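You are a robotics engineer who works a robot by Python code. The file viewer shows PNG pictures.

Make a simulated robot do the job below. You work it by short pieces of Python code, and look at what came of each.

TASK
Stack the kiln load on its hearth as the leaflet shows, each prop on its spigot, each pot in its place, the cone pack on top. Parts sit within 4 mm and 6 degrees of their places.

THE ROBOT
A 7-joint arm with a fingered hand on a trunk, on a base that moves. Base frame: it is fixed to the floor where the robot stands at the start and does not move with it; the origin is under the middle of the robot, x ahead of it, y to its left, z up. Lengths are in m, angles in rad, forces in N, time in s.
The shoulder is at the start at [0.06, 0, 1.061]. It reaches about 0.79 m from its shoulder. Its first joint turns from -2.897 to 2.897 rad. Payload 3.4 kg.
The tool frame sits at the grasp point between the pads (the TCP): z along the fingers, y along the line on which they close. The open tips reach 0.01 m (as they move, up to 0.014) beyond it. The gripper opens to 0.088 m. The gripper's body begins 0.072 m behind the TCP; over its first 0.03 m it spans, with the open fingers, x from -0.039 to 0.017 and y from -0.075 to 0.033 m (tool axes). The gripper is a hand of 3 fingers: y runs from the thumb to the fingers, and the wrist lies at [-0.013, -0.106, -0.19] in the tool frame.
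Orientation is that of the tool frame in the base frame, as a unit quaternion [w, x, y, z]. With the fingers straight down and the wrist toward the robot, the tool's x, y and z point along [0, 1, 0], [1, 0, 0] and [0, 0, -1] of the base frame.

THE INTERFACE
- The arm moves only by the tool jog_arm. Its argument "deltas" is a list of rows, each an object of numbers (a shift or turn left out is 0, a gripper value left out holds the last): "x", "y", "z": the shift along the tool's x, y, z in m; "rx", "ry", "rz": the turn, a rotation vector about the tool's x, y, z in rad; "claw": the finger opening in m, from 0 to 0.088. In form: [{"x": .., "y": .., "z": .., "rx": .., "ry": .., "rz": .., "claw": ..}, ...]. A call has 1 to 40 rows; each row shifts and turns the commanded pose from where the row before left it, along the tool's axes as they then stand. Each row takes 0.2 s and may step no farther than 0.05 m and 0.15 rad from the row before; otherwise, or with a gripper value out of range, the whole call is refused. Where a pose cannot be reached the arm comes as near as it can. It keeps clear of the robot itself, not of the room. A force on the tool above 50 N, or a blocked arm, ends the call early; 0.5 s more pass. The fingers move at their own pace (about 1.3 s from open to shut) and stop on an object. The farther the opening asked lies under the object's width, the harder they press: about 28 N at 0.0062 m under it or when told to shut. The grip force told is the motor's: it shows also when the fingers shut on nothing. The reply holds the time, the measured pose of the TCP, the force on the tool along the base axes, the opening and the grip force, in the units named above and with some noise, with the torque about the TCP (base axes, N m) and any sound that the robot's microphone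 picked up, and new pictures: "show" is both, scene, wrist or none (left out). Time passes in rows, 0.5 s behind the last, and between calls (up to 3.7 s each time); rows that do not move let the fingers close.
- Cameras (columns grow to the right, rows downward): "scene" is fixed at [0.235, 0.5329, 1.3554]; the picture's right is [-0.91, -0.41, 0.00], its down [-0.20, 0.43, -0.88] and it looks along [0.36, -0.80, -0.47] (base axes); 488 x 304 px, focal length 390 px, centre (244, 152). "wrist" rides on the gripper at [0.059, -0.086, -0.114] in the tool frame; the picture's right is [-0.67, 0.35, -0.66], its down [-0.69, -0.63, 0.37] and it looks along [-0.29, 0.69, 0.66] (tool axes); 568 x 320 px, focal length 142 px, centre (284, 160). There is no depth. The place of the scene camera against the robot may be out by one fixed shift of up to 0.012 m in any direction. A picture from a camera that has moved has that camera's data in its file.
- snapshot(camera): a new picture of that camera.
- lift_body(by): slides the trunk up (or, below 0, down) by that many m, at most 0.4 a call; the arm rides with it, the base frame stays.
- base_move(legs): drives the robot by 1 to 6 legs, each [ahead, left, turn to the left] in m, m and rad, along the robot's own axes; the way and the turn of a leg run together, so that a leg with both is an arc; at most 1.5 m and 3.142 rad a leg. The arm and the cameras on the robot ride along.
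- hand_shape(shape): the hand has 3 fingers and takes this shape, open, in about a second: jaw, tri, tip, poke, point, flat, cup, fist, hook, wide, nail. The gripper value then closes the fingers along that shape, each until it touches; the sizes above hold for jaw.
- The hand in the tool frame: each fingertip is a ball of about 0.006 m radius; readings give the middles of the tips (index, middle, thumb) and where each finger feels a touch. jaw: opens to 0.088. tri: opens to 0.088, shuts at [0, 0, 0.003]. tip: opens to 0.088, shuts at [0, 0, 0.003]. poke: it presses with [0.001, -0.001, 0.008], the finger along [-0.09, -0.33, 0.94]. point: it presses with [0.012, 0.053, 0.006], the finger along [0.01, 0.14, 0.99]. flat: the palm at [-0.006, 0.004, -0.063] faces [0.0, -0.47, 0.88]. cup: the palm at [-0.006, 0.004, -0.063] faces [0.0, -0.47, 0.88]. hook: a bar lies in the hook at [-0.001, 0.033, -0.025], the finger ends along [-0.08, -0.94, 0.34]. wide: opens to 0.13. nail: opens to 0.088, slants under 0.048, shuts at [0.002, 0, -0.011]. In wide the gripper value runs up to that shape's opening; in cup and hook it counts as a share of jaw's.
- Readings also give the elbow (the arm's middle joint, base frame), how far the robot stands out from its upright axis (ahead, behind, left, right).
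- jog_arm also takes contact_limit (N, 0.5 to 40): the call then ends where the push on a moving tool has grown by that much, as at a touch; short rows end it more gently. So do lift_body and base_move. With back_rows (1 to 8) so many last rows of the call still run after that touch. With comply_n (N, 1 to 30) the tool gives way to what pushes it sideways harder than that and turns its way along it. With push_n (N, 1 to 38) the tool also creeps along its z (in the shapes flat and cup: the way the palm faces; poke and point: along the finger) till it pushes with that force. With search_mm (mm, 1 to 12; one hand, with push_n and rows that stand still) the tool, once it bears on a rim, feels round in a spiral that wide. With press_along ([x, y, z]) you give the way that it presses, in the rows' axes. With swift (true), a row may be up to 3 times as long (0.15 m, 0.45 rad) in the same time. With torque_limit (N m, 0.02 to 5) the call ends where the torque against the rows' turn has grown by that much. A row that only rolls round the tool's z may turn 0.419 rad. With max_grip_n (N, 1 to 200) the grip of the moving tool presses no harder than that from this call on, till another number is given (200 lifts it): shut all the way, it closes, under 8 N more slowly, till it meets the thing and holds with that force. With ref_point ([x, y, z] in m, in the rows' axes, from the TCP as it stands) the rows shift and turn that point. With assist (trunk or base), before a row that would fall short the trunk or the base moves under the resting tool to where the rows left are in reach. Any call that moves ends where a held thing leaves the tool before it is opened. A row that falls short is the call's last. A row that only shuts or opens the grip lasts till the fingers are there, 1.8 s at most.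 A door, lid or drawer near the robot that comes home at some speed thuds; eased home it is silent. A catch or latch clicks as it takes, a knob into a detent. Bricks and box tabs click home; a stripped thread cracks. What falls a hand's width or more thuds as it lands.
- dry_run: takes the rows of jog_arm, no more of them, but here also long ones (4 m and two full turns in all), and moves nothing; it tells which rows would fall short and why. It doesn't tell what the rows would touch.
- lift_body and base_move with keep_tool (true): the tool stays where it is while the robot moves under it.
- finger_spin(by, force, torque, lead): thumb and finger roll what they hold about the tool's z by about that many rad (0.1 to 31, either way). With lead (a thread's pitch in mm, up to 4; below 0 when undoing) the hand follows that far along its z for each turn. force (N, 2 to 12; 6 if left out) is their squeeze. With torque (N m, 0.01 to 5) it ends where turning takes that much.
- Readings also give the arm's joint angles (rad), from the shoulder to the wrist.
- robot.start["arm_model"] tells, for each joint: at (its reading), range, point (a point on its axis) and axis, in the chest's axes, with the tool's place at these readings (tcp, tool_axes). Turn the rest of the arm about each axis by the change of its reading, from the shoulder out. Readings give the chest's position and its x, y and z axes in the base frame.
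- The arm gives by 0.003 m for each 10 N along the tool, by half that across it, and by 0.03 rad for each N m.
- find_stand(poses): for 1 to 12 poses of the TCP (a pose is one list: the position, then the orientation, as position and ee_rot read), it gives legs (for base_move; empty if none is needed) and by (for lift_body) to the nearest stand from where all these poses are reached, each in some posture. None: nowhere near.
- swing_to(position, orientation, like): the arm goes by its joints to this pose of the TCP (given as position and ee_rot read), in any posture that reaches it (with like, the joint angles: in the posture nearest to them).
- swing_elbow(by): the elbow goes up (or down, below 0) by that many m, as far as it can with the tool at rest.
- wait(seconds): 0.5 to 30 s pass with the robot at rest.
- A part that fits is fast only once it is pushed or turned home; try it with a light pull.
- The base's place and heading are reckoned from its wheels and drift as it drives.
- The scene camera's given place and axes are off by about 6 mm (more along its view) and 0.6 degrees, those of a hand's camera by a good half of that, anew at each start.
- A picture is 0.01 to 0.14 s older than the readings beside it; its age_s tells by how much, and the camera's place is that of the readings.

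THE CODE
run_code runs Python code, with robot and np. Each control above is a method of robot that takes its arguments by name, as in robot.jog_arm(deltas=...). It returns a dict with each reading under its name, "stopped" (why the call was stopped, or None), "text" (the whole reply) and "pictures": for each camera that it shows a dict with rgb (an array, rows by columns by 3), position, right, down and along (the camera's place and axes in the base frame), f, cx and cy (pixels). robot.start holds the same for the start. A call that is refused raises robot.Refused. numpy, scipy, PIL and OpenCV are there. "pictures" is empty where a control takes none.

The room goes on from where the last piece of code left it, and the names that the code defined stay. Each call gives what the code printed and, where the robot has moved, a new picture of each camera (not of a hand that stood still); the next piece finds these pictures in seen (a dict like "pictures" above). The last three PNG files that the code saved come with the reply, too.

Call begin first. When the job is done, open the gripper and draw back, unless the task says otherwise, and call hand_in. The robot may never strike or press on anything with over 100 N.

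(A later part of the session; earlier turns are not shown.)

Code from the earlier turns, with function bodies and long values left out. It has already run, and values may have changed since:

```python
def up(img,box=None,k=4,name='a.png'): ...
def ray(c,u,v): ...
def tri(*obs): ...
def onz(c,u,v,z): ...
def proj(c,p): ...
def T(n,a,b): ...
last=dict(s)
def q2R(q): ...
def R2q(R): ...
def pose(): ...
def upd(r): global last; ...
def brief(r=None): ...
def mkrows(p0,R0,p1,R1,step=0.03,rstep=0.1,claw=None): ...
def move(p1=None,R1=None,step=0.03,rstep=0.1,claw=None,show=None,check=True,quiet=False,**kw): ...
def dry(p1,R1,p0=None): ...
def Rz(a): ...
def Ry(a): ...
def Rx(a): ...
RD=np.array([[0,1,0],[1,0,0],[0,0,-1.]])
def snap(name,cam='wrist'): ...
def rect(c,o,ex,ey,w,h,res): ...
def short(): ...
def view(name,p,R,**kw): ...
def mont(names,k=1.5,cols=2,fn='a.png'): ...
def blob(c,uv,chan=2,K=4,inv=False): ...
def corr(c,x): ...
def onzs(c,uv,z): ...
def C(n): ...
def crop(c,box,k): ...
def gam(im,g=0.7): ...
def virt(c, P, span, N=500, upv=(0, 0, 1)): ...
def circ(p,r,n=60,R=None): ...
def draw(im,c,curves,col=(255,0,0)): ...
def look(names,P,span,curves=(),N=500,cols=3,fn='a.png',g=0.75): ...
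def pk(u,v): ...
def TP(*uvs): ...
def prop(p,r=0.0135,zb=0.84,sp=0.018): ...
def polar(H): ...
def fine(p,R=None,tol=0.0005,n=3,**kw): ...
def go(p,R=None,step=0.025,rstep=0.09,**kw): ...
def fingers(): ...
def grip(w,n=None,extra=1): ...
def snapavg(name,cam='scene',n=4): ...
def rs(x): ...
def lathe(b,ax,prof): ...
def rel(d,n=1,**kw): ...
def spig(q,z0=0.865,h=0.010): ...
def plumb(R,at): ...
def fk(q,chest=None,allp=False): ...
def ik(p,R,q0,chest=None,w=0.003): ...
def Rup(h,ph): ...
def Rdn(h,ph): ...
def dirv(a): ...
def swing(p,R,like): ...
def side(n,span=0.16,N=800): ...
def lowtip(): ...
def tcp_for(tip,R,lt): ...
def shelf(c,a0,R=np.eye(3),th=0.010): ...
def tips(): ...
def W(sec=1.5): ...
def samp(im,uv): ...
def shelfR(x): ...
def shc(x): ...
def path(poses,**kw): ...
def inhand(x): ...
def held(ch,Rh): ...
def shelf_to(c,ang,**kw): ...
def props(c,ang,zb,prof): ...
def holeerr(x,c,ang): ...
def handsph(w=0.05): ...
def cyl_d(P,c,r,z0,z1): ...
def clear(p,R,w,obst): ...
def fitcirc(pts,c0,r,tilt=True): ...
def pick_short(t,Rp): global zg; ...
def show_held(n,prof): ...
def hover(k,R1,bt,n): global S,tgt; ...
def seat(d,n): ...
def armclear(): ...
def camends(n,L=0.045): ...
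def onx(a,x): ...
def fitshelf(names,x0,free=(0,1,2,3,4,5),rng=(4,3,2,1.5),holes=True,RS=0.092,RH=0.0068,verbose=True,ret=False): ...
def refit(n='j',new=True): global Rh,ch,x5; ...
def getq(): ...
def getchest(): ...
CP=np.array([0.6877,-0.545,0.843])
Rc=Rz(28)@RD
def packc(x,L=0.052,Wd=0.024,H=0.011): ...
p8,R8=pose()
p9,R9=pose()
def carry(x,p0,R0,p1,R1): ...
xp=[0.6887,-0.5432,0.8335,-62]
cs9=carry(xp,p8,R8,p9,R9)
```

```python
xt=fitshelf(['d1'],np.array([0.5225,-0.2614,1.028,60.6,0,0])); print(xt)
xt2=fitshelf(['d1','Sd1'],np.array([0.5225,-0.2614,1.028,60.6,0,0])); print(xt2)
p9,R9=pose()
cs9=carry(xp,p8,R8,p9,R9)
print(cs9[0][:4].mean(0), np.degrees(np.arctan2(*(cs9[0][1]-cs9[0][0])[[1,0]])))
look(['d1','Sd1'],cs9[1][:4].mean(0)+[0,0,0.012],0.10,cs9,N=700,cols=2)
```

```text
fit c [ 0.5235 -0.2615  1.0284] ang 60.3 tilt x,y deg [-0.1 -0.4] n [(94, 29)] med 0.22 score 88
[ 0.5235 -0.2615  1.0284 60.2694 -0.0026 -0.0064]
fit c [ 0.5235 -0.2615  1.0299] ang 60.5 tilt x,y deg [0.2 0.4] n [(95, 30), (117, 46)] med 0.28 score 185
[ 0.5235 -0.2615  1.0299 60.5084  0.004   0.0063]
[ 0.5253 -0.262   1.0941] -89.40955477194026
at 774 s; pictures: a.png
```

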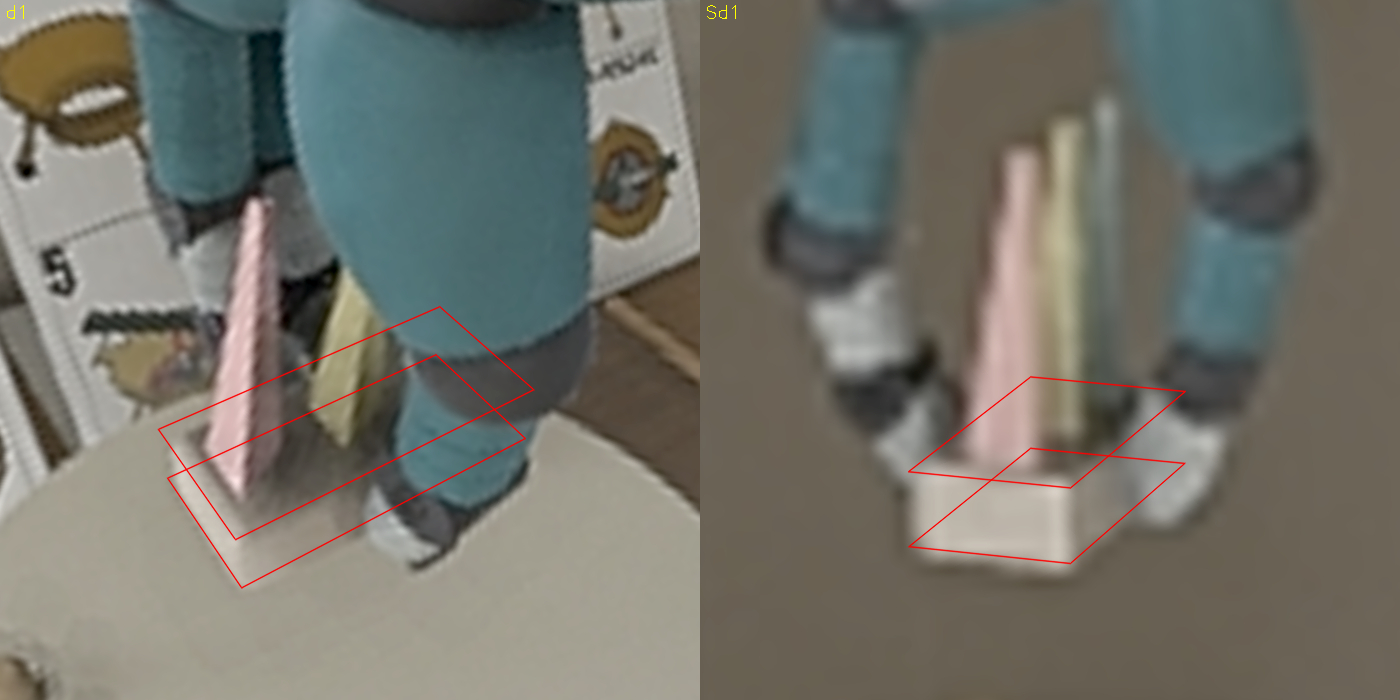

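```python
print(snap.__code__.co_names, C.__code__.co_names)
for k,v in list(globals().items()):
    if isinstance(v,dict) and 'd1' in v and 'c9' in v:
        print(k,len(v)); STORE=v
Pl=np.array([0.765,-0.215,0.865])
L_=[]
for n_,c_ in STORE.items():
    try:
        pos=np.array(c_['position']); d=Pl-pos; al_=np.array(c_['along'])
        zc=d@al_
        if zc<=0: continue
        u=c_['cx']+c_['f']*(d@np.array(c_['right']))/zc; v=c_['cy']+c_['f']*(d@np.array(c_['down']))/zc
        L_.append((np.linalg.norm(d)/c_['f']*1000*(zc/np.linalg.norm(d))**1.5,n_,round(u),round(v)))
    except Exception as e: pass
L_.sort(); print([l for l in L_ if 0<l[2]<290 and 0<l[3]<300][:20])
```

```text
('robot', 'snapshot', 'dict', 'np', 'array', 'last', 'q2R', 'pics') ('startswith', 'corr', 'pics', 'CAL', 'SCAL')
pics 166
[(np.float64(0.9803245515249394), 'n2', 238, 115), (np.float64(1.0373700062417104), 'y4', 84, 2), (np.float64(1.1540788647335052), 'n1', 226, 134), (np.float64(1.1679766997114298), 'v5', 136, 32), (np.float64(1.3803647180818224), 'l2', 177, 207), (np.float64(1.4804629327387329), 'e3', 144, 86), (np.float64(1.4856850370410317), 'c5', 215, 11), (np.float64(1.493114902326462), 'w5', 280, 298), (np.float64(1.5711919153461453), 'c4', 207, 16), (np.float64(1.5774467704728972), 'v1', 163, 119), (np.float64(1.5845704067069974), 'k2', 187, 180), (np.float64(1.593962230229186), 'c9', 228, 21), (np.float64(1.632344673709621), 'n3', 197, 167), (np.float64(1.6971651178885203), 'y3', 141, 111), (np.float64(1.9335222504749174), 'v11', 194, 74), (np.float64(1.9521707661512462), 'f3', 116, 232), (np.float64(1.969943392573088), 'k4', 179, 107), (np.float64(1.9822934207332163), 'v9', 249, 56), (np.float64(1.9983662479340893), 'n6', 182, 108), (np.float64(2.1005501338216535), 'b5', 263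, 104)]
at 774 s; pictures: none, as the robot has not moved
```

```python
look(['n2','n1'],np.array([0.768,-0.18,0.87]),0.22,N=900,cols=2)
```

```text
at 774 s; pictures: a.png
```

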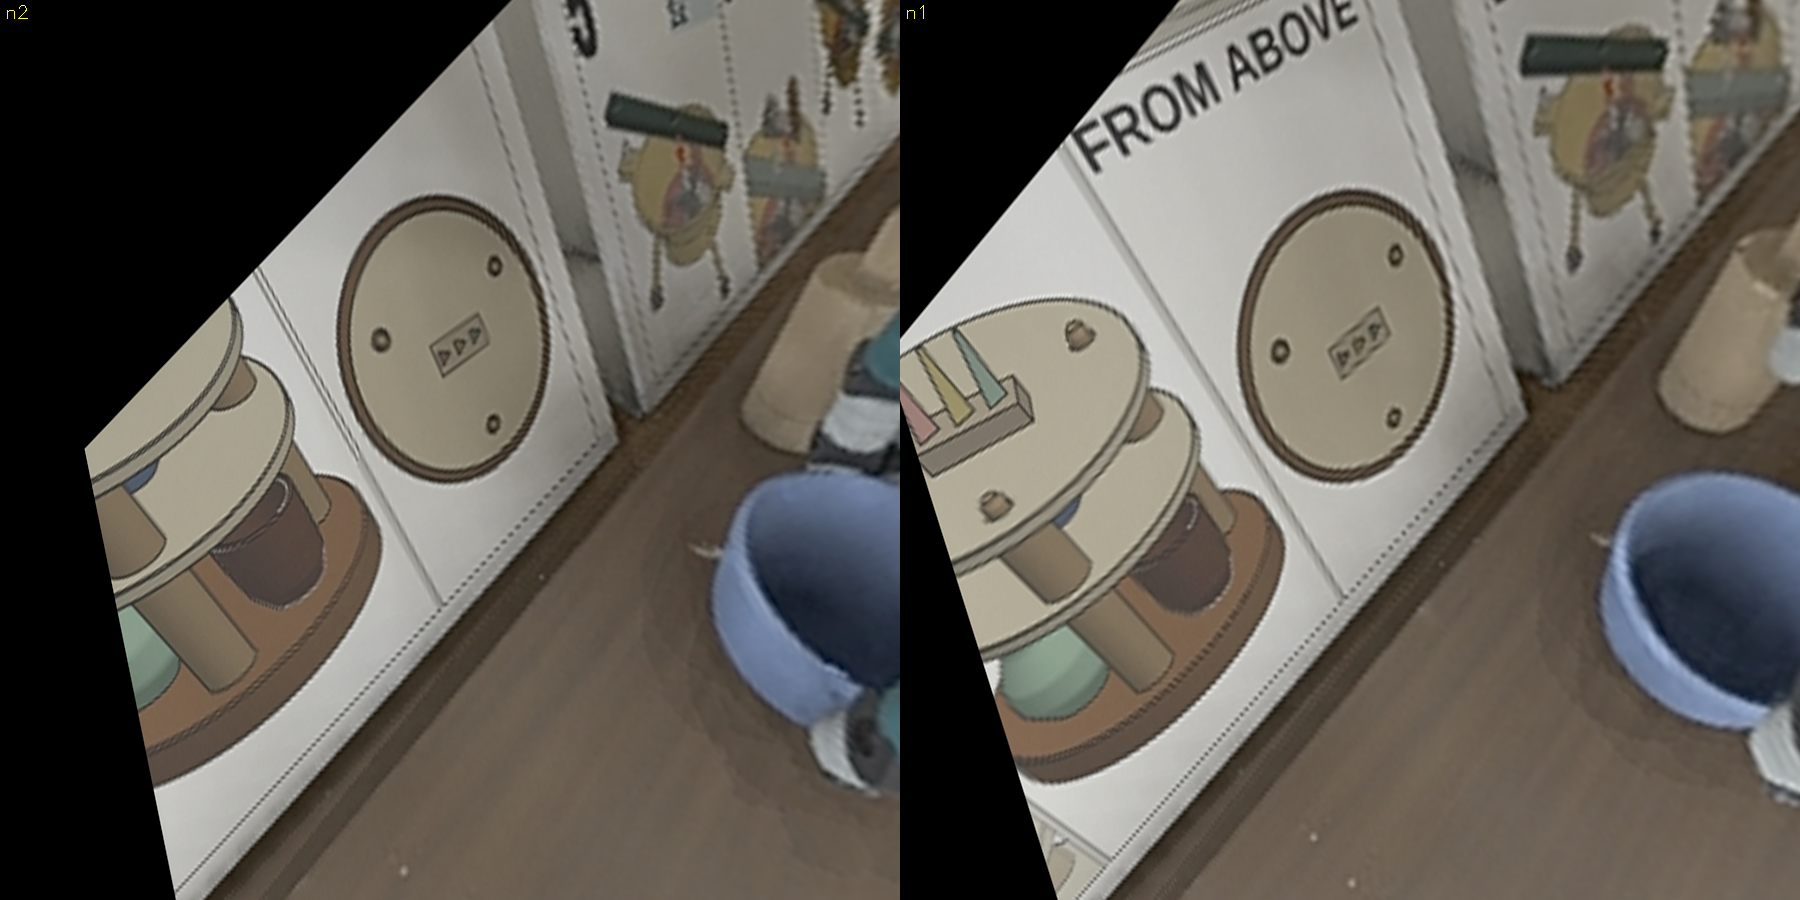

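```python
import cv2
from PIL import Image
def projC(name,P):
    c=C(name)
    if isinstance(c,dict):
        d=P-np.array(c['position']); zc=d@np.array(c['along'])
        return np.stack([c['cx']+c['f']*(d@np.array(c['right']))/zc, c['cy']+c['f']*(d@np.array(c['down']))/zc],-1), c['rgb']
print(type(C('n2')), C('n2').keys() if isinstance(C('n2'),dict) else '')
look(['n2','n1'],np.array([0.768,-0.18,0.87]),0.22,N=900,cols=2,fn='b.png')
for pts in (((380,340),(1280,351)),((494,266),(1396,255)),((492,424),(1394,417))):
    TP(*pts)
def rect(name,c0,span,N=800,sl=0.6):
    up=np.array([sl,0,1]);up/=np.linalg.norm(up); rt=np.array([0,-1.,0])
    s=(np.arange(N)-N/2+0.5)/N*span
    P=c0+s[None,:,None]*rt-s[:,None,None]*up
    uv,im=projC(name,P)
    return cv2.remap(np.ascontiguousarray(im),(uv[...,0]-0.5).astype('f4'),(uv[...,1]-0.5).astype('f4'),cv2.INTER_LANCZOS4)
c0=np.array([0.740+0.6*(0.885-0.825),-0.195,0.885])
Image.fromarray(np.hstack([rect(n_,c0,0.13,650) for n_ in ('n2','n1','l2')])).save('a.png')
```

```text
<class 'dict'> dict_keys(['position', 'right', 'down', 'along', 'f', 'cx', 'cy', 'age_s', 'rgb', 'tp', 'tR'])
[ 0.7851 -0.1763  0.8966] [0.0001, 0.0001]
[ 0.7855 -0.2167  0.8967] [0.0002, 0.0002]
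[ 0.768  -0.197   0.8661] [0.0002, 0.0002]
at 774 s; pictures: b.png, a.png
```

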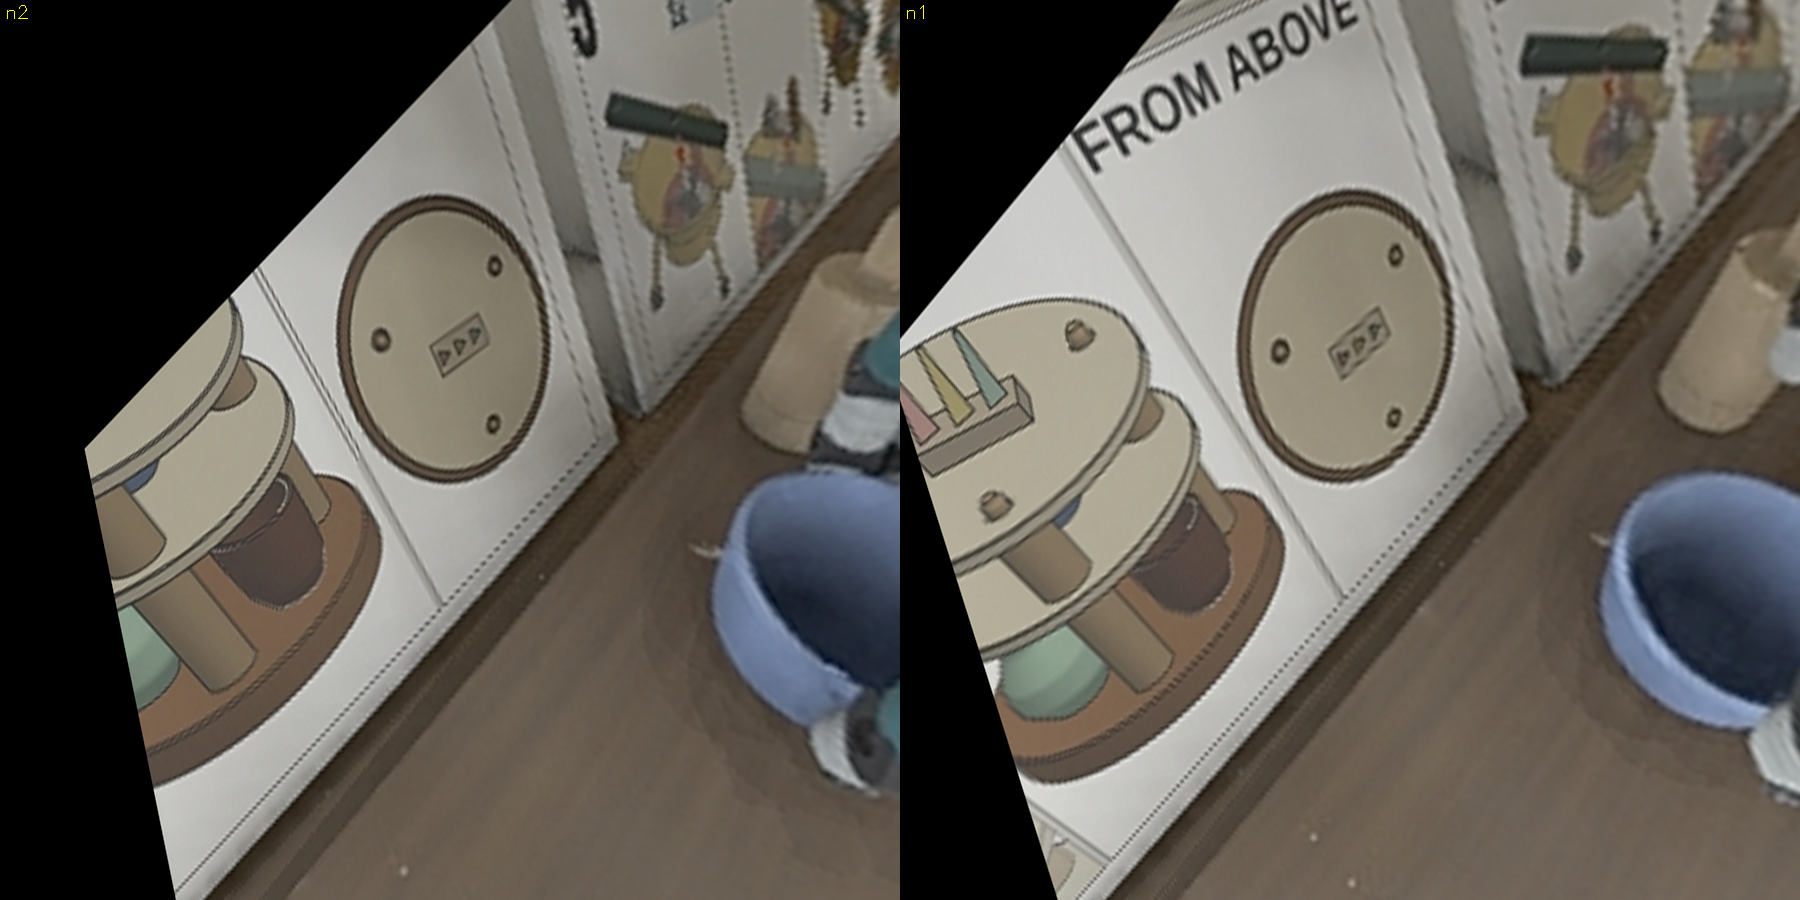

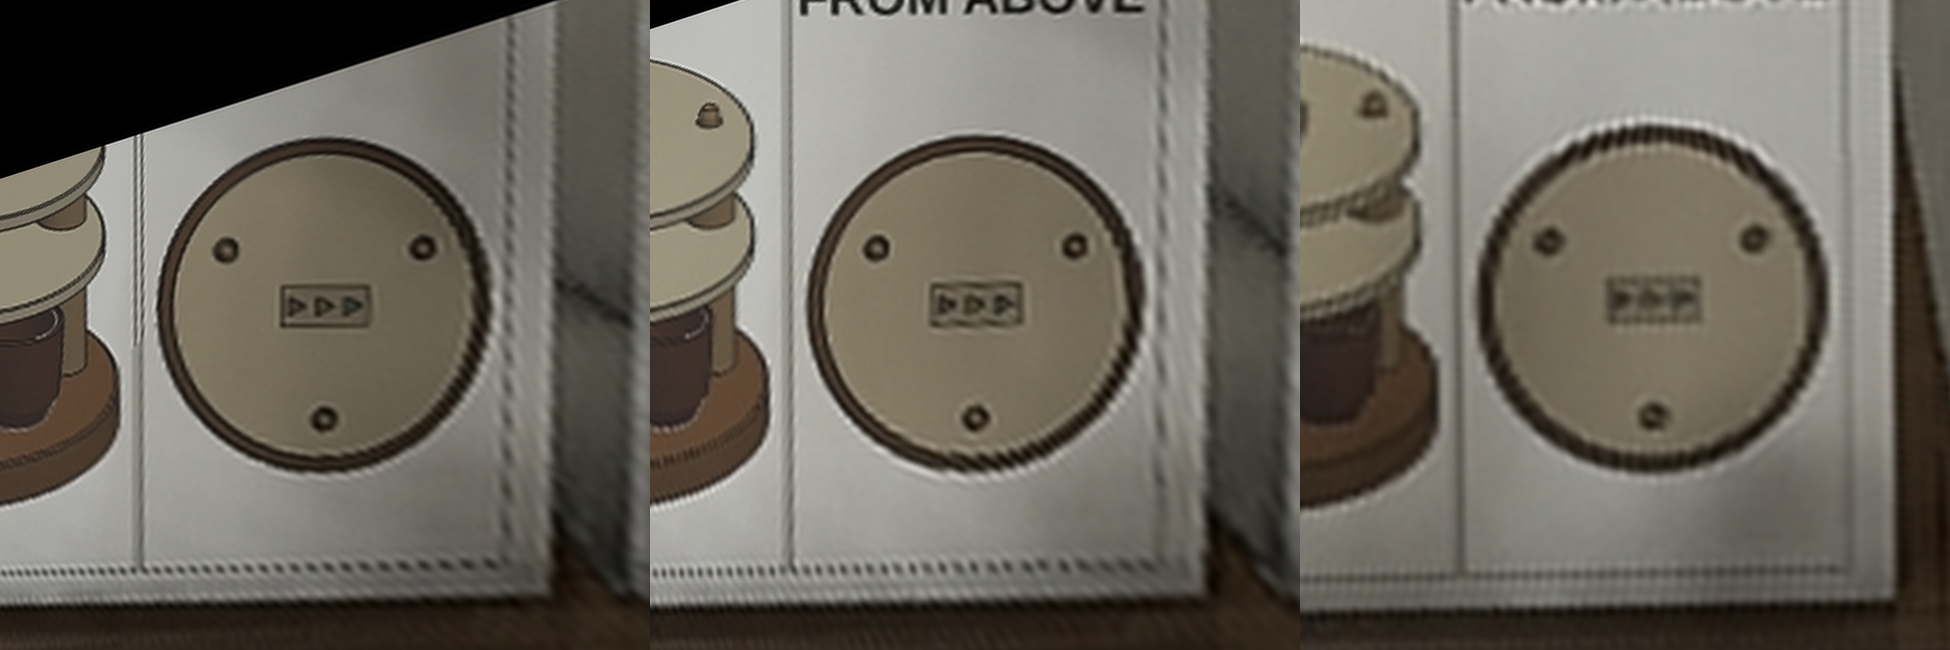

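```python
Rp_=Rz(0.8)@RD
move(np.array([0.5228,-0.2610,1.06]),Rp_,step=0.01)
go(np.array([0.5228,-0.2610,1.045]),Rp_)
W(0.7); tips(); snap('d2'); snapavg('Sd2')
xt=fitshelf(['d2'],np.array([0.5232,-0.2614,1.0285,60.6,0,0])); print(xt)
p9,R9=pose()
cs9=carry(xp,p8,R8,p9,R9)
print(cs9[0][:4].mean(0), np.degrees(np.arctan2(*(cs9[0][1]-cs9[0][0])[[1,0]])))
look(['d2','Sd2'],cs9[1][:4].mean(0)+[0,0,0.012],0.10,cs9,N=700,cols=2)
```

```text
t 775.2 p [ 0.5226 -0.2623  1.0588] F [-0.2, -0.3, 0.3] T [-0.01, 0.02, 0.01] w 0.0206 gf 7.9 stop None
t 778.1 p [ 0.5235 -0.2603  1.0469] F [-0.7, 0.1, -0.2] T [0.02, 0.0, -0.02] w 0.0203 gf 8.0 stop None
['touch: [[0.0048, 0.0114, 0.0025], [-0.0093, 0.0123, 0.0032], [-0.0012, -0.0116, 0.0023]]']
meanF [-0.05, 0.06, -0.2] T [0.03, 0.02, 0.03] p [0.5234, -0.2605, 1.0468] w 0.0203 gf 7.7
['mean force: [-0.05, 0.06, -0.2]', 'fingertips: [[0.0048, 0.016, 0.0026], [-0.0088, 0.0161, 0.0035], [-0.0001, -0.0167, 0.0029]]', 'touch: [[0.0063, 0.0131, 0.0034], [-0.0091, 0.0122, 0.0033], [-0.0004, -0.0119, 0.0036]]']
fit c [ 0.5238 -0.2616  1.0281] ang 60.2 tilt x,y deg [ 0.2 -0. ] n [(95, 28)] med 0.2 score 88
[ 0.5238 -0.2616  1.0281 60.19    0.0029 -0.0004]
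[ 0.5242 -0.2608  1.0385] -89.24759847912071
at 779 s; pictures: scene, wrist, a.png
```

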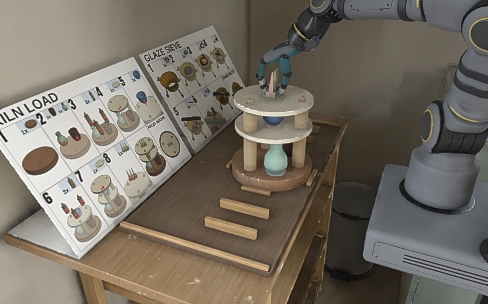

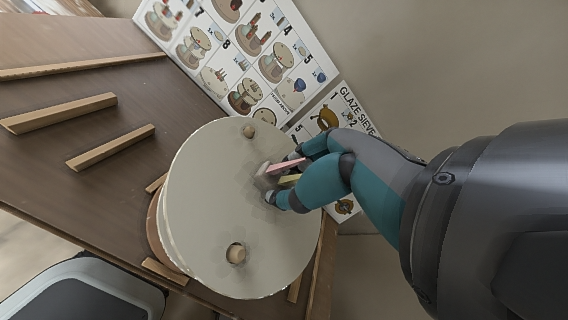

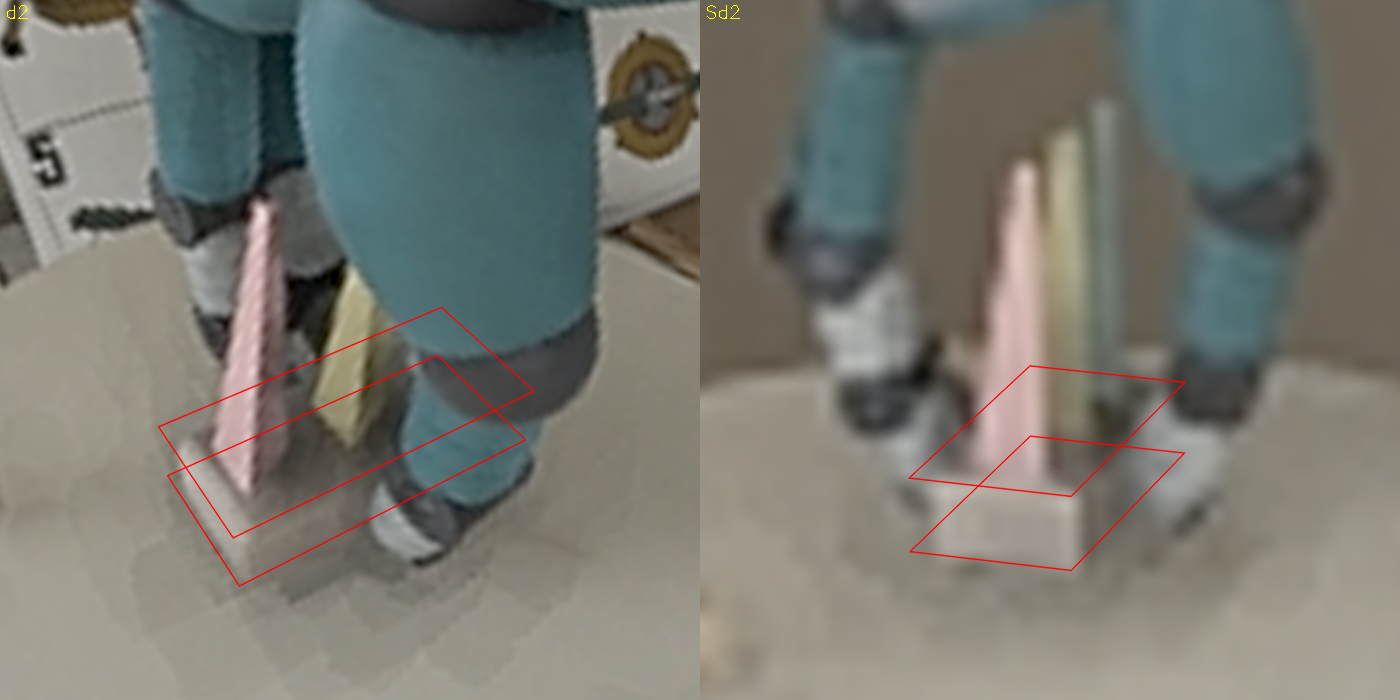

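```python
move(np.array([0.5238,-0.2606,1.0355]),Rp_,step=0.002,contact_limit=1.5)
W(1); tips(); snap('d3'); snapavg('Sd3')
xt=fitshelf(['d3'],np.array([0.5232,-0.2614,1.0285,60.6,0,0])); print(xt)
cs=packc([xt[0],xt[1],xt[2],-89.2])
look(['d3','Sd3'],cs[1][:4].mean(0)+[0,0,0.012],0.10,cs,N=700,cols=2)
```

```text
t 780.4 p [ 0.5237 -0.2622  1.0393] F [-0.7, 0.0, 0.4] T [-0.01, -0.02, -0.01] w 0.0216 gf 8.2 stop stopped in row 6: the force on the tool changed by as much as was asked; the commanded pose now lies on the row's line, as far along as the tool got
  off target by [-0.0001 -0.0016  0.0038] 0.004
meanF [-0.21, -0.45, 0.19] T [0.01, 0.0, -0.01] p [0.5217, -0.2621, 1.0386] w 0.0222 gf 7.4
['mean force: [-0.21, -0.45, 0.19]', 'fingertips: [[0.0048, 0.016, 0.0026], [-0.0088, 0.0161, 0.0035], [0.0013, -0.0155, 0.002]]', 'touch: [[0.0053, 0.0131, 0.0029], [-0.009, 0.0117, 0.0035], [0.0014, -0.012, 0.0026]]']
fit c [ 0.5223 -0.2616  1.0289] ang 60.4 tilt x,y deg [-0.1 -0.2] n [(89, 28)] med 0.23 score 77
[ 0.5223 -0.2616  1.0289 60.4288 -0.0015 -0.0036]
at 781 s; pictures: scene, wrist, a.png
```

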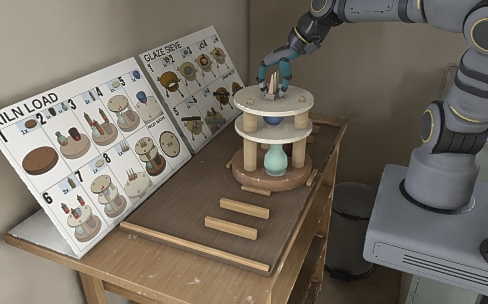

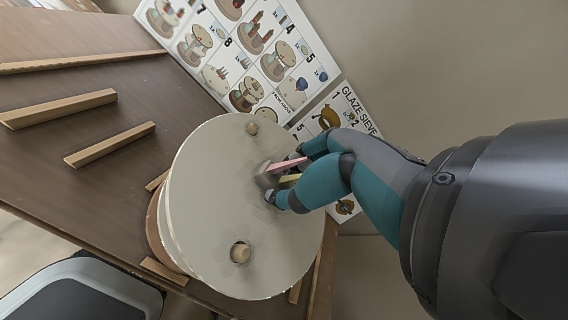

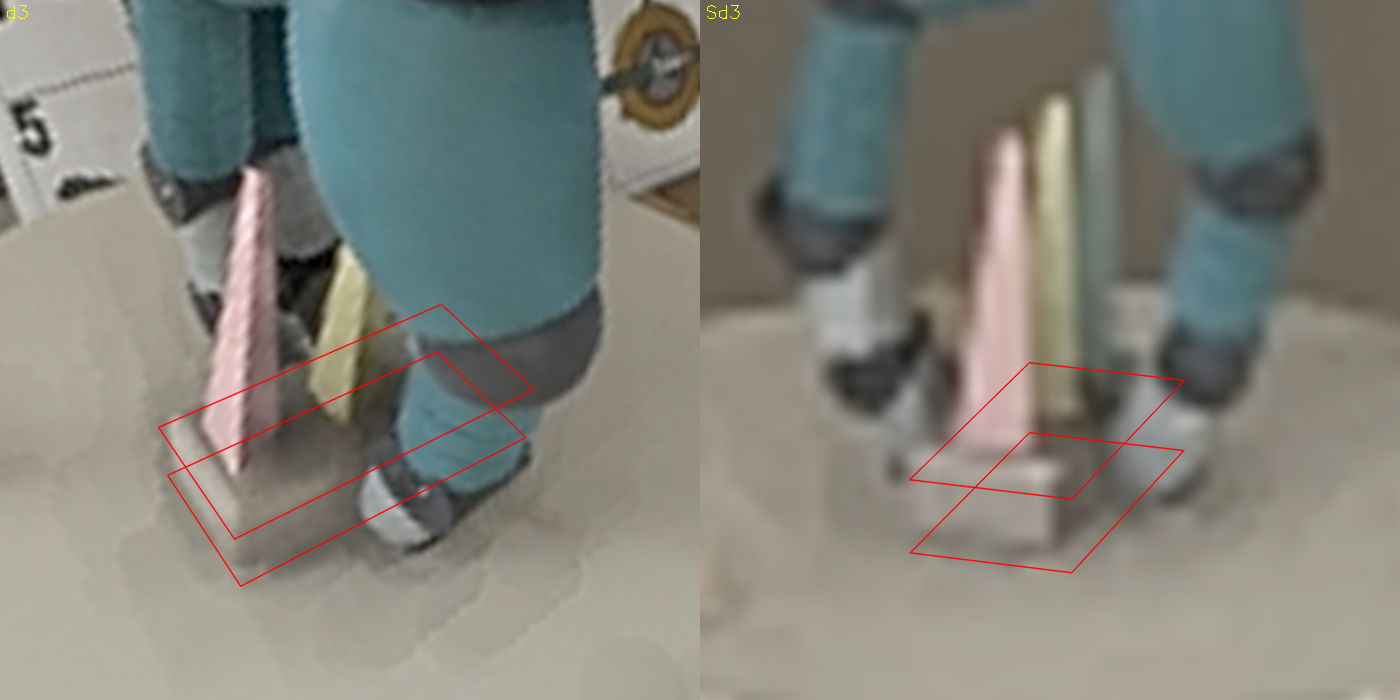

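```python
upd(robot.jog_arm(deltas=[dict(z=0.0005),dict(z=0.0005)],contact_limit=3))
W(1); tips(); snap('d4'); snapavg('Sd4')
xt=fitshelf(['d4'],np.array([0.5232,-0.2614,1.0285,60.6,0,0])); print(xt)
xts=fitshelf(['Sd4'],np.array([0.5232,-0.2614,1.0285,60.6,0,0])); print(xts)
cs=packc([xt[0],xt[1],xt[2],-89.2])
look(['d4','Sd4'],cs[1][:4].mean(0)+[0,0,0.0],0.21,cs+list(shc(xt)),N=900,cols=2)
```

```text
meanF [-0.21, 0.43, 2.41] T [0.02, 0.0, -0.02] p [0.5235, -0.2614, 1.0391] w 0.0212 gf 7.9
['mean force: [-0.21, 0.43, 2.41]', 'fingertips: [[0.0048, 0.016, 0.0026], [-0.0088, 0.0161, 0.0035], [0.0, -0.0165, 0.0021]]', 'touch: [[0.0055, 0.013, 0.0022], [-0.0093, 0.0117, 0.0025], [0.0014, -0.013, 0.0038]]']
fit c [ 0.5232 -0.2618  1.0291] ang 60.4 tilt x,y deg [-0.2 -0.2] n [(88, 28)] med 0.24 score 77
[ 0.5232 -0.2618  1.0291 60.417  -0.0041 -0.003 ]
fit c [ 0.5248 -0.2651  1.0288] ang 63.6 tilt x,y deg [-0.1  0.1] n [(108, 39)] med 0.21 score 107
[ 0.5248 -0.2651  1.0288 63.6478 -0.0016  0.0017]
at 783 s; pictures: scene, wrist, a.png
```

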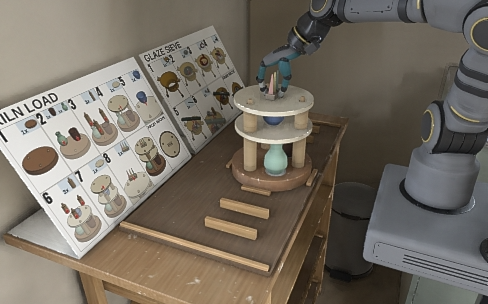

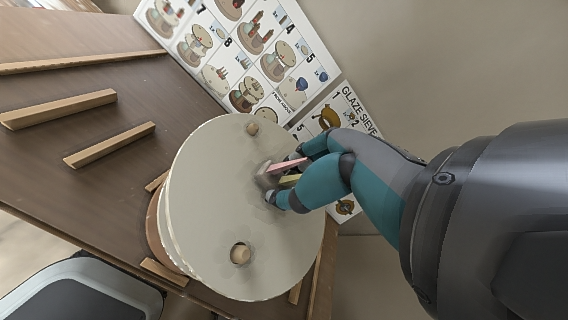

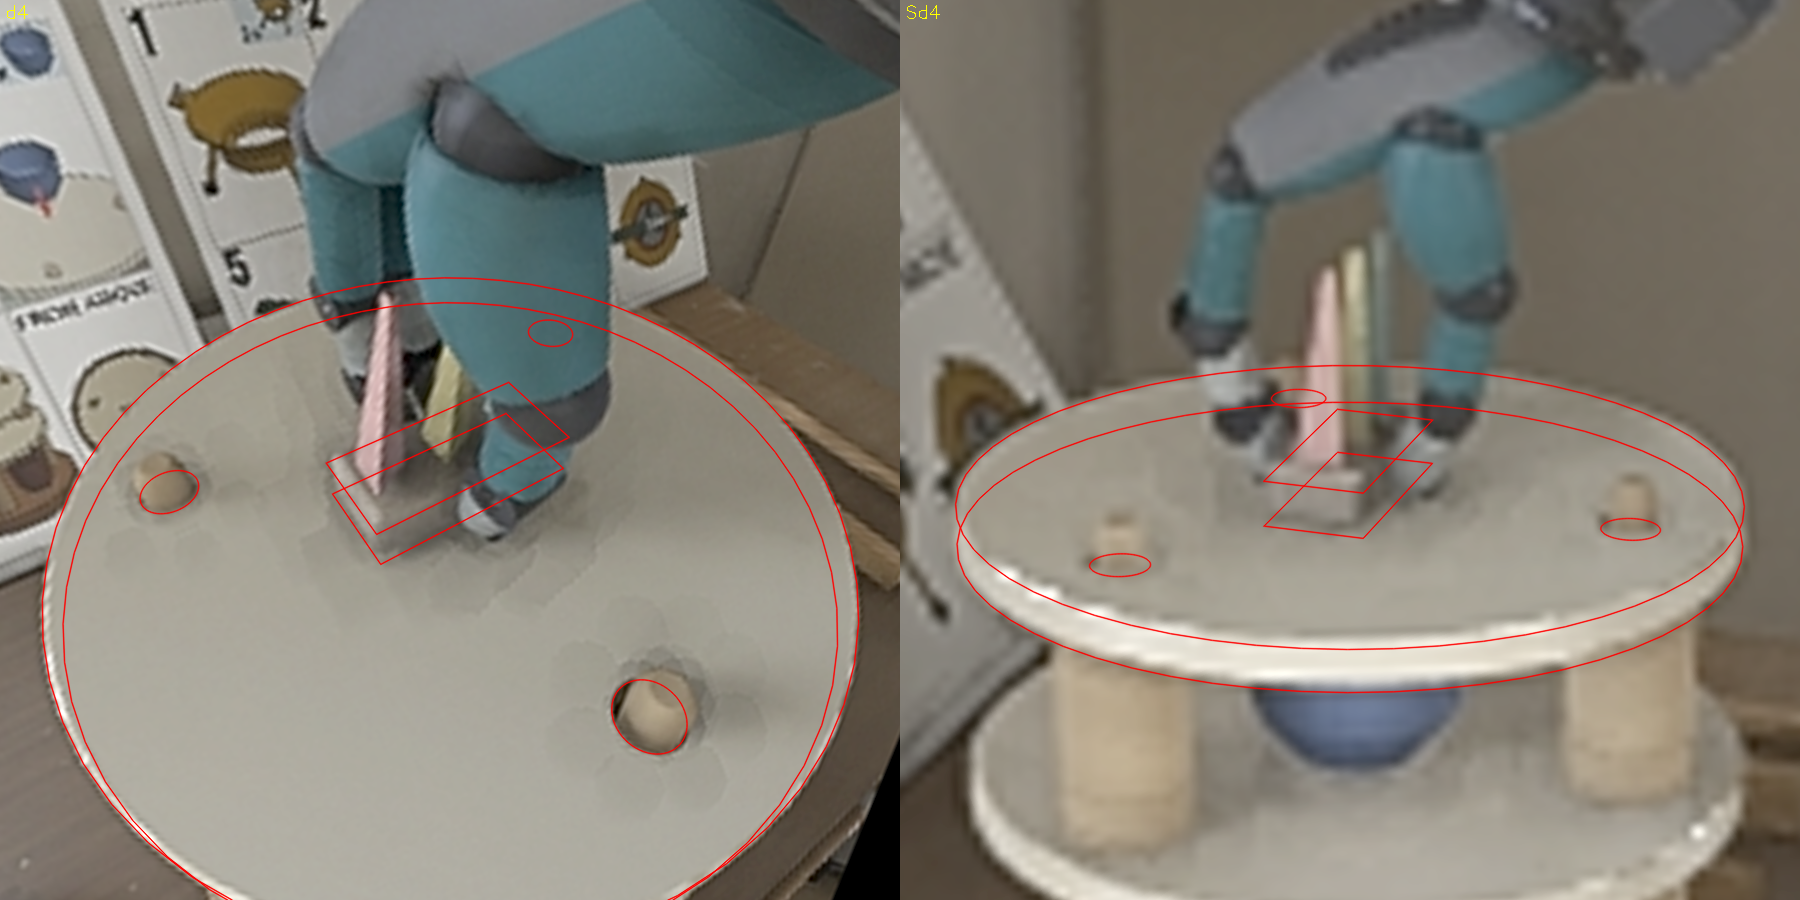

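```python
upd(robot.jog_arm(deltas=[dict(z=-0.0005),dict()]))
W(0.5)
grip(0.030,None,2)
grip(0.046,None,2)
tips()
r=rel([0,0,0.02],5,contact_limit=2.5)
tips()
r=rel([0,0,0.06],6)
tips(); snap('e_1')
```

```text
meanF [-0.04, 0.46, 2.65] T [0.02, 0.05, -0.03] p [0.5235, -0.2614, 1.0391] w 0.0212 gf 8.3
t 785.7 p [ 0.5237 -0.2615  1.0387] F [-0.9, 0.6, 3.0] T [0.01, 0.05, 0.0] w 0.0298 gf 0.1 stop None
['fingertips: [[0.0046, 0.0193, 0.0029], [-0.009, 0.0189, 0.0033], [0.0002, -0.0213, 0.0021]]', 'touch: [-, -, [0.0035, -0.0237, 0.011]]']
t 787.4 p [ 0.5234 -0.2616  1.0388] F [0.3, 0.1, 2.6] T [0.02, 0.01, -0.01] w 0.039 gf 1.4 stop None
['fingertips: [[0.0051, 0.0244, 0.0033], [-0.0102, 0.0272, 0.0029], [0.0, -0.0239, 0.0021]]', 'touch: [[0.0084, 0.0263, 0.0105], -, [0.0041, -0.0261, 0.0094]]']
['mean force: [-0.19, 0.11, 2.0]', 'fingertips: [[0.0051, 0.0244, 0.0033], [-0.0102, 0.0272, 0.0029], [0.0, -0.0239, 0.0021]]', 'touch: [[0.0084, 0.0263, 0.0105], -, [0.0041, -0.0261, 0.0094]]']
t 788.9 p [ 0.5221 -0.2615  1.059 ] F [0.4, -0.1, -0.9] T [0.04, 0.05, 0.03] w 0.045 gf 0.1 stop None
['fingertips: [[0.005, 0.0289, 0.0033], [-0.0102, 0.0289, 0.0026], [0.0002, -0.0292, 0.0021]]']
t 790.7 p [ 0.5231 -0.2634  1.1185] F [0.1, 0.4, -0.6] T [-0.04, -0.03, -0.02] w 0.045 gf 0.1 stop None
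['fingertips: [[0.005, 0.0289, 0.0033], [-0.0102, 0.0289, 0.0026], [0.0002, -0.0292, 0.0021]]']
at 791 s; pictures: scene, wrist
```

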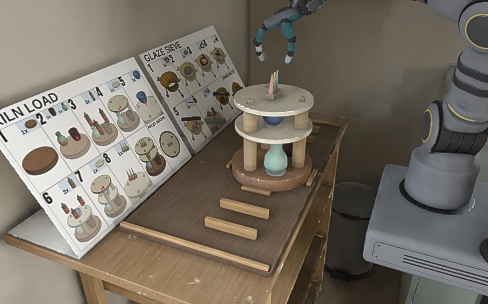

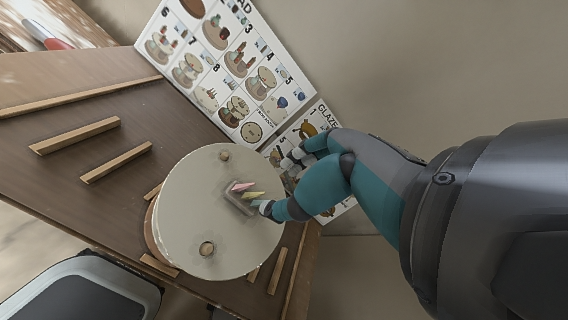

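```python
move(np.array([0.523,-0.263,1.135]),RD)
view('e_2',np.array([0.609,-0.32,1.13]),RD)
view('e_3',np.array([0.615,-0.335,1.075]),RD)
xt=fitshelf(['e_2','e_3','e_1'],np.array([0.5232,-0.2614,1.0285,60.6,0,0])); print(xt)
cs=packc([xt[0],xt[1],xt[2],-89.2])
look(['e_1','e_2','e_3'],cs[1][:4].mean(0),0.085,cs,N=600,cols=3)
look(['e_2','e_3'],cs[1][:4].mean(0),0.22,cs+list(shc(xt)),N=800,cols=2,fn='b.png')
```

```text
t 791.5 p [ 0.5221 -0.2606  1.1342] F [-0.2, -0.5, -0.2] T [0.01, -0.01, 0.0] w 0.045 gf 0.1 stop None
e_2 [ 0.6102 -0.3201  1.1309] [2.131, -0.307, 1.693, 1.456, 0.59, 1.059, -0.475] []
e_3 [ 0.6152 -0.3355  1.0753] [2.201, -0.316, 1.77, 1.611, 0.665, 0.913, -0.602] []
fit c [ 0.524  -0.2622  1.0289] ang 60.4 tilt x,y deg [ 0.8 -0.1] n [(70, 32), (59, 27), (98, 31)] med 0.38 score 166
[ 0.524  -0.2622  1.0289 60.3833  0.0136 -0.0013]
at 795 s; pictures: scene, wrist, a.png, b.png
```

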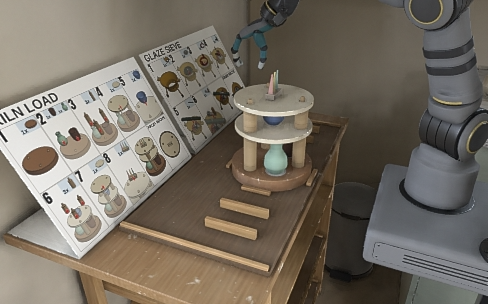

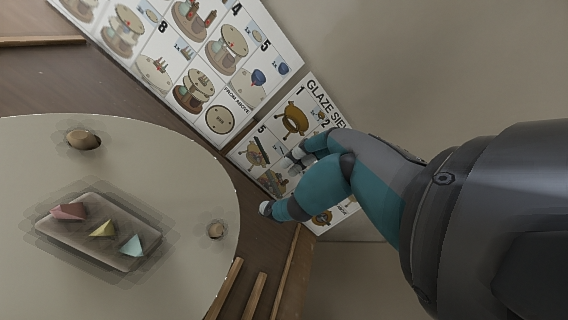

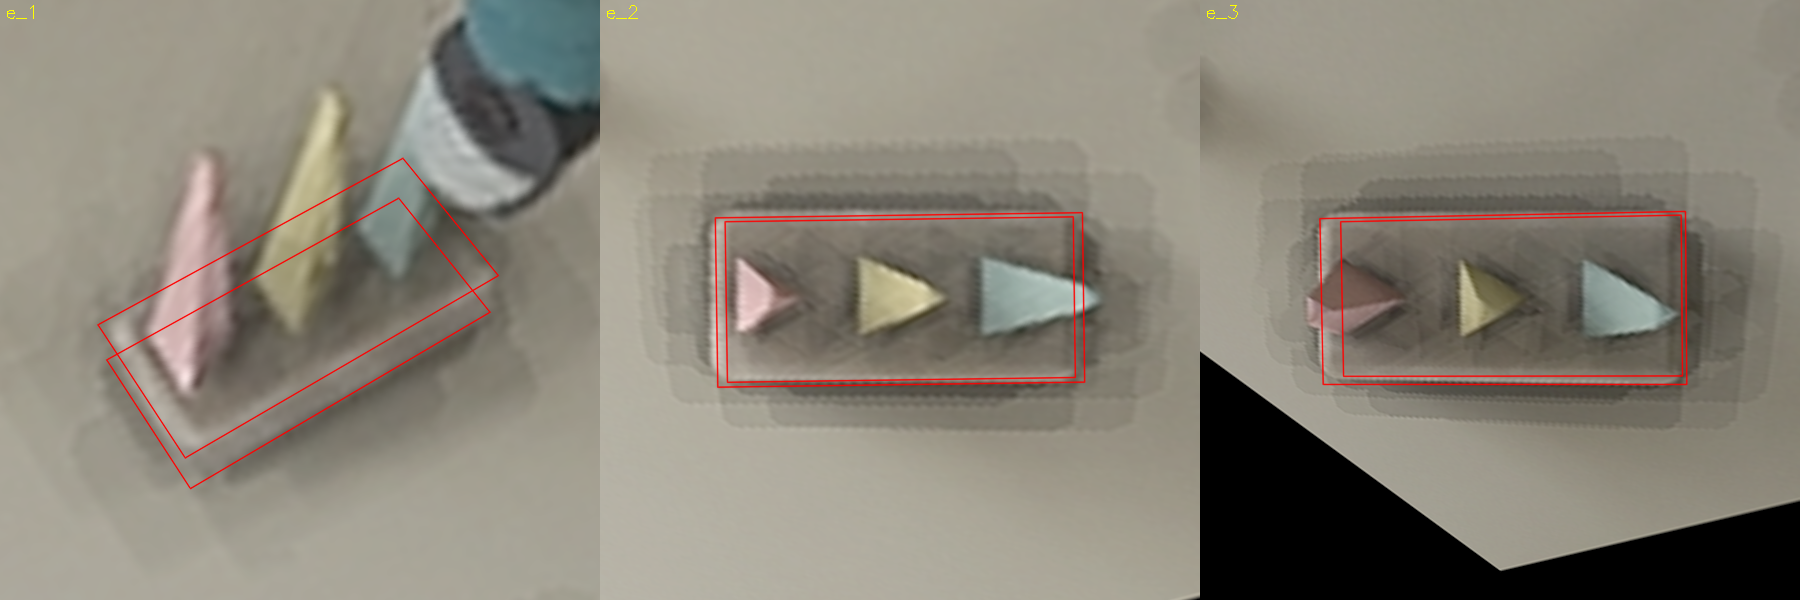

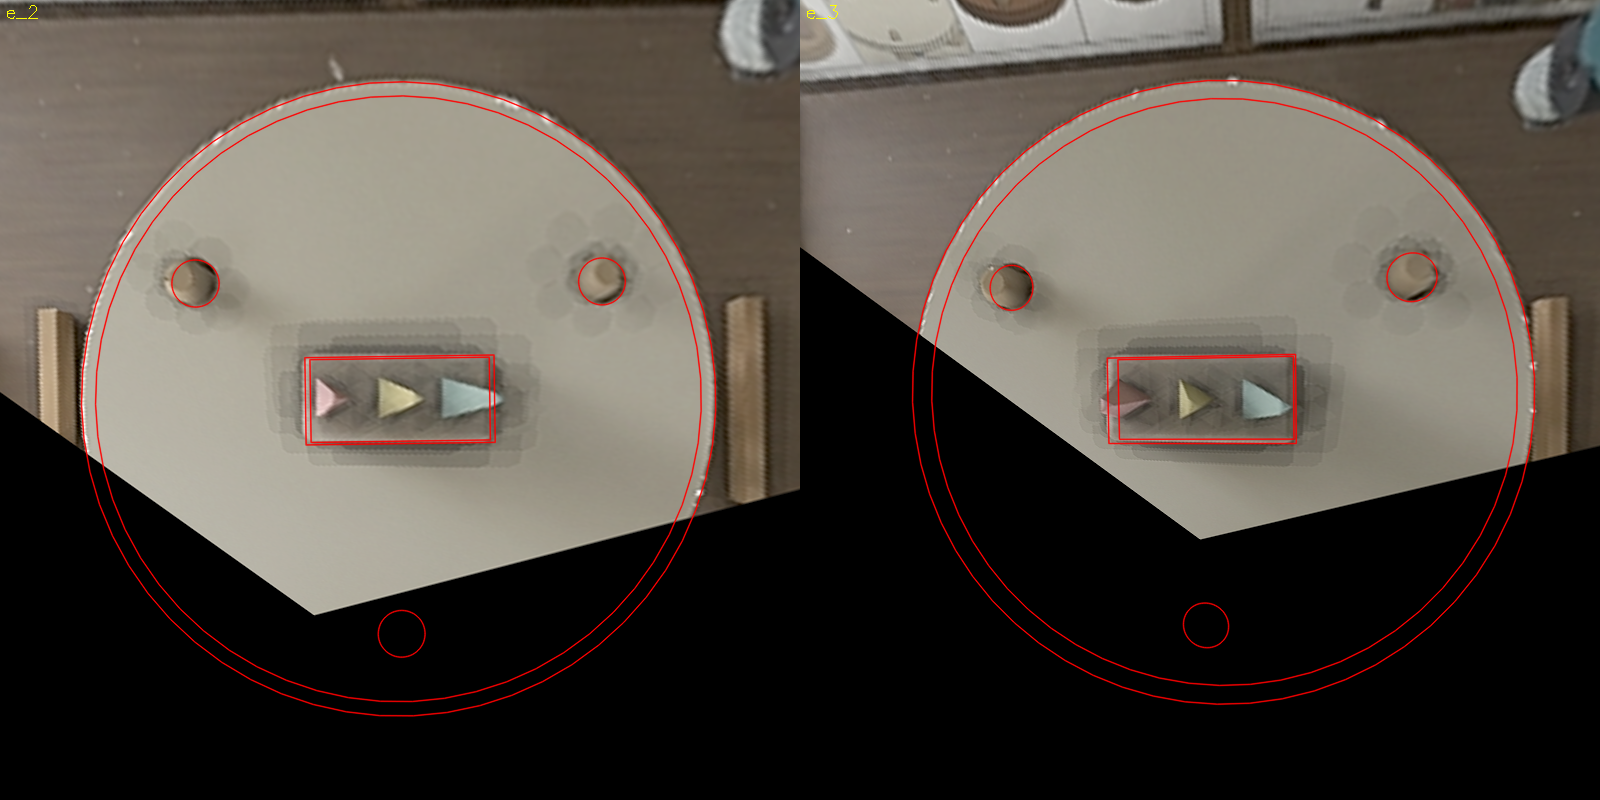

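```python
move(np.array([0.61,-0.335,1.17]),RD)
move(np.array([0.50,-0.30,1.19]),RD)
r=robot.base_move(legs=[[-0.17,0.09,0.0]]); upd(r)
print([l for l in last['text'].split('\n') if l.startswith(('position','robot x','chest p','stands'))], last['stopped'])
snap('f_1'); snapavg('Sf_1')
look(['Sf_1','f_1'],np.array([0.523,-0.261,0.96]),0.32,N=850,cols=2)
```

```text
t 796.2 p [ 0.6098 -0.3338  1.1715] F [-0.1, -0.9, 1.0] T [-0.02, -0.05, 0.01] w 0.0453 gf 0.1 stop None
t 797.6 p [ 0.4983 -0.3012  1.1868] F [-0.3, 0.3, -0.3] T [-0.01, -0.01, -0.04] w 0.0453 gf 0.1 stop None
  off target by [-0.0017 -0.0012 -0.0032] 0.012
['position: [0.3281, -0.2103, 1.1857]', 'robot x, y, heading: [-0.0865, -0.1778, -0.003]', 'stands out: [0.47, 0.264, 0.274, 0.274]', 'chest position: [-0.0847, -0.1786, 1.0191]'] None
at 799 s; pictures: scene, wrist, a.png
```

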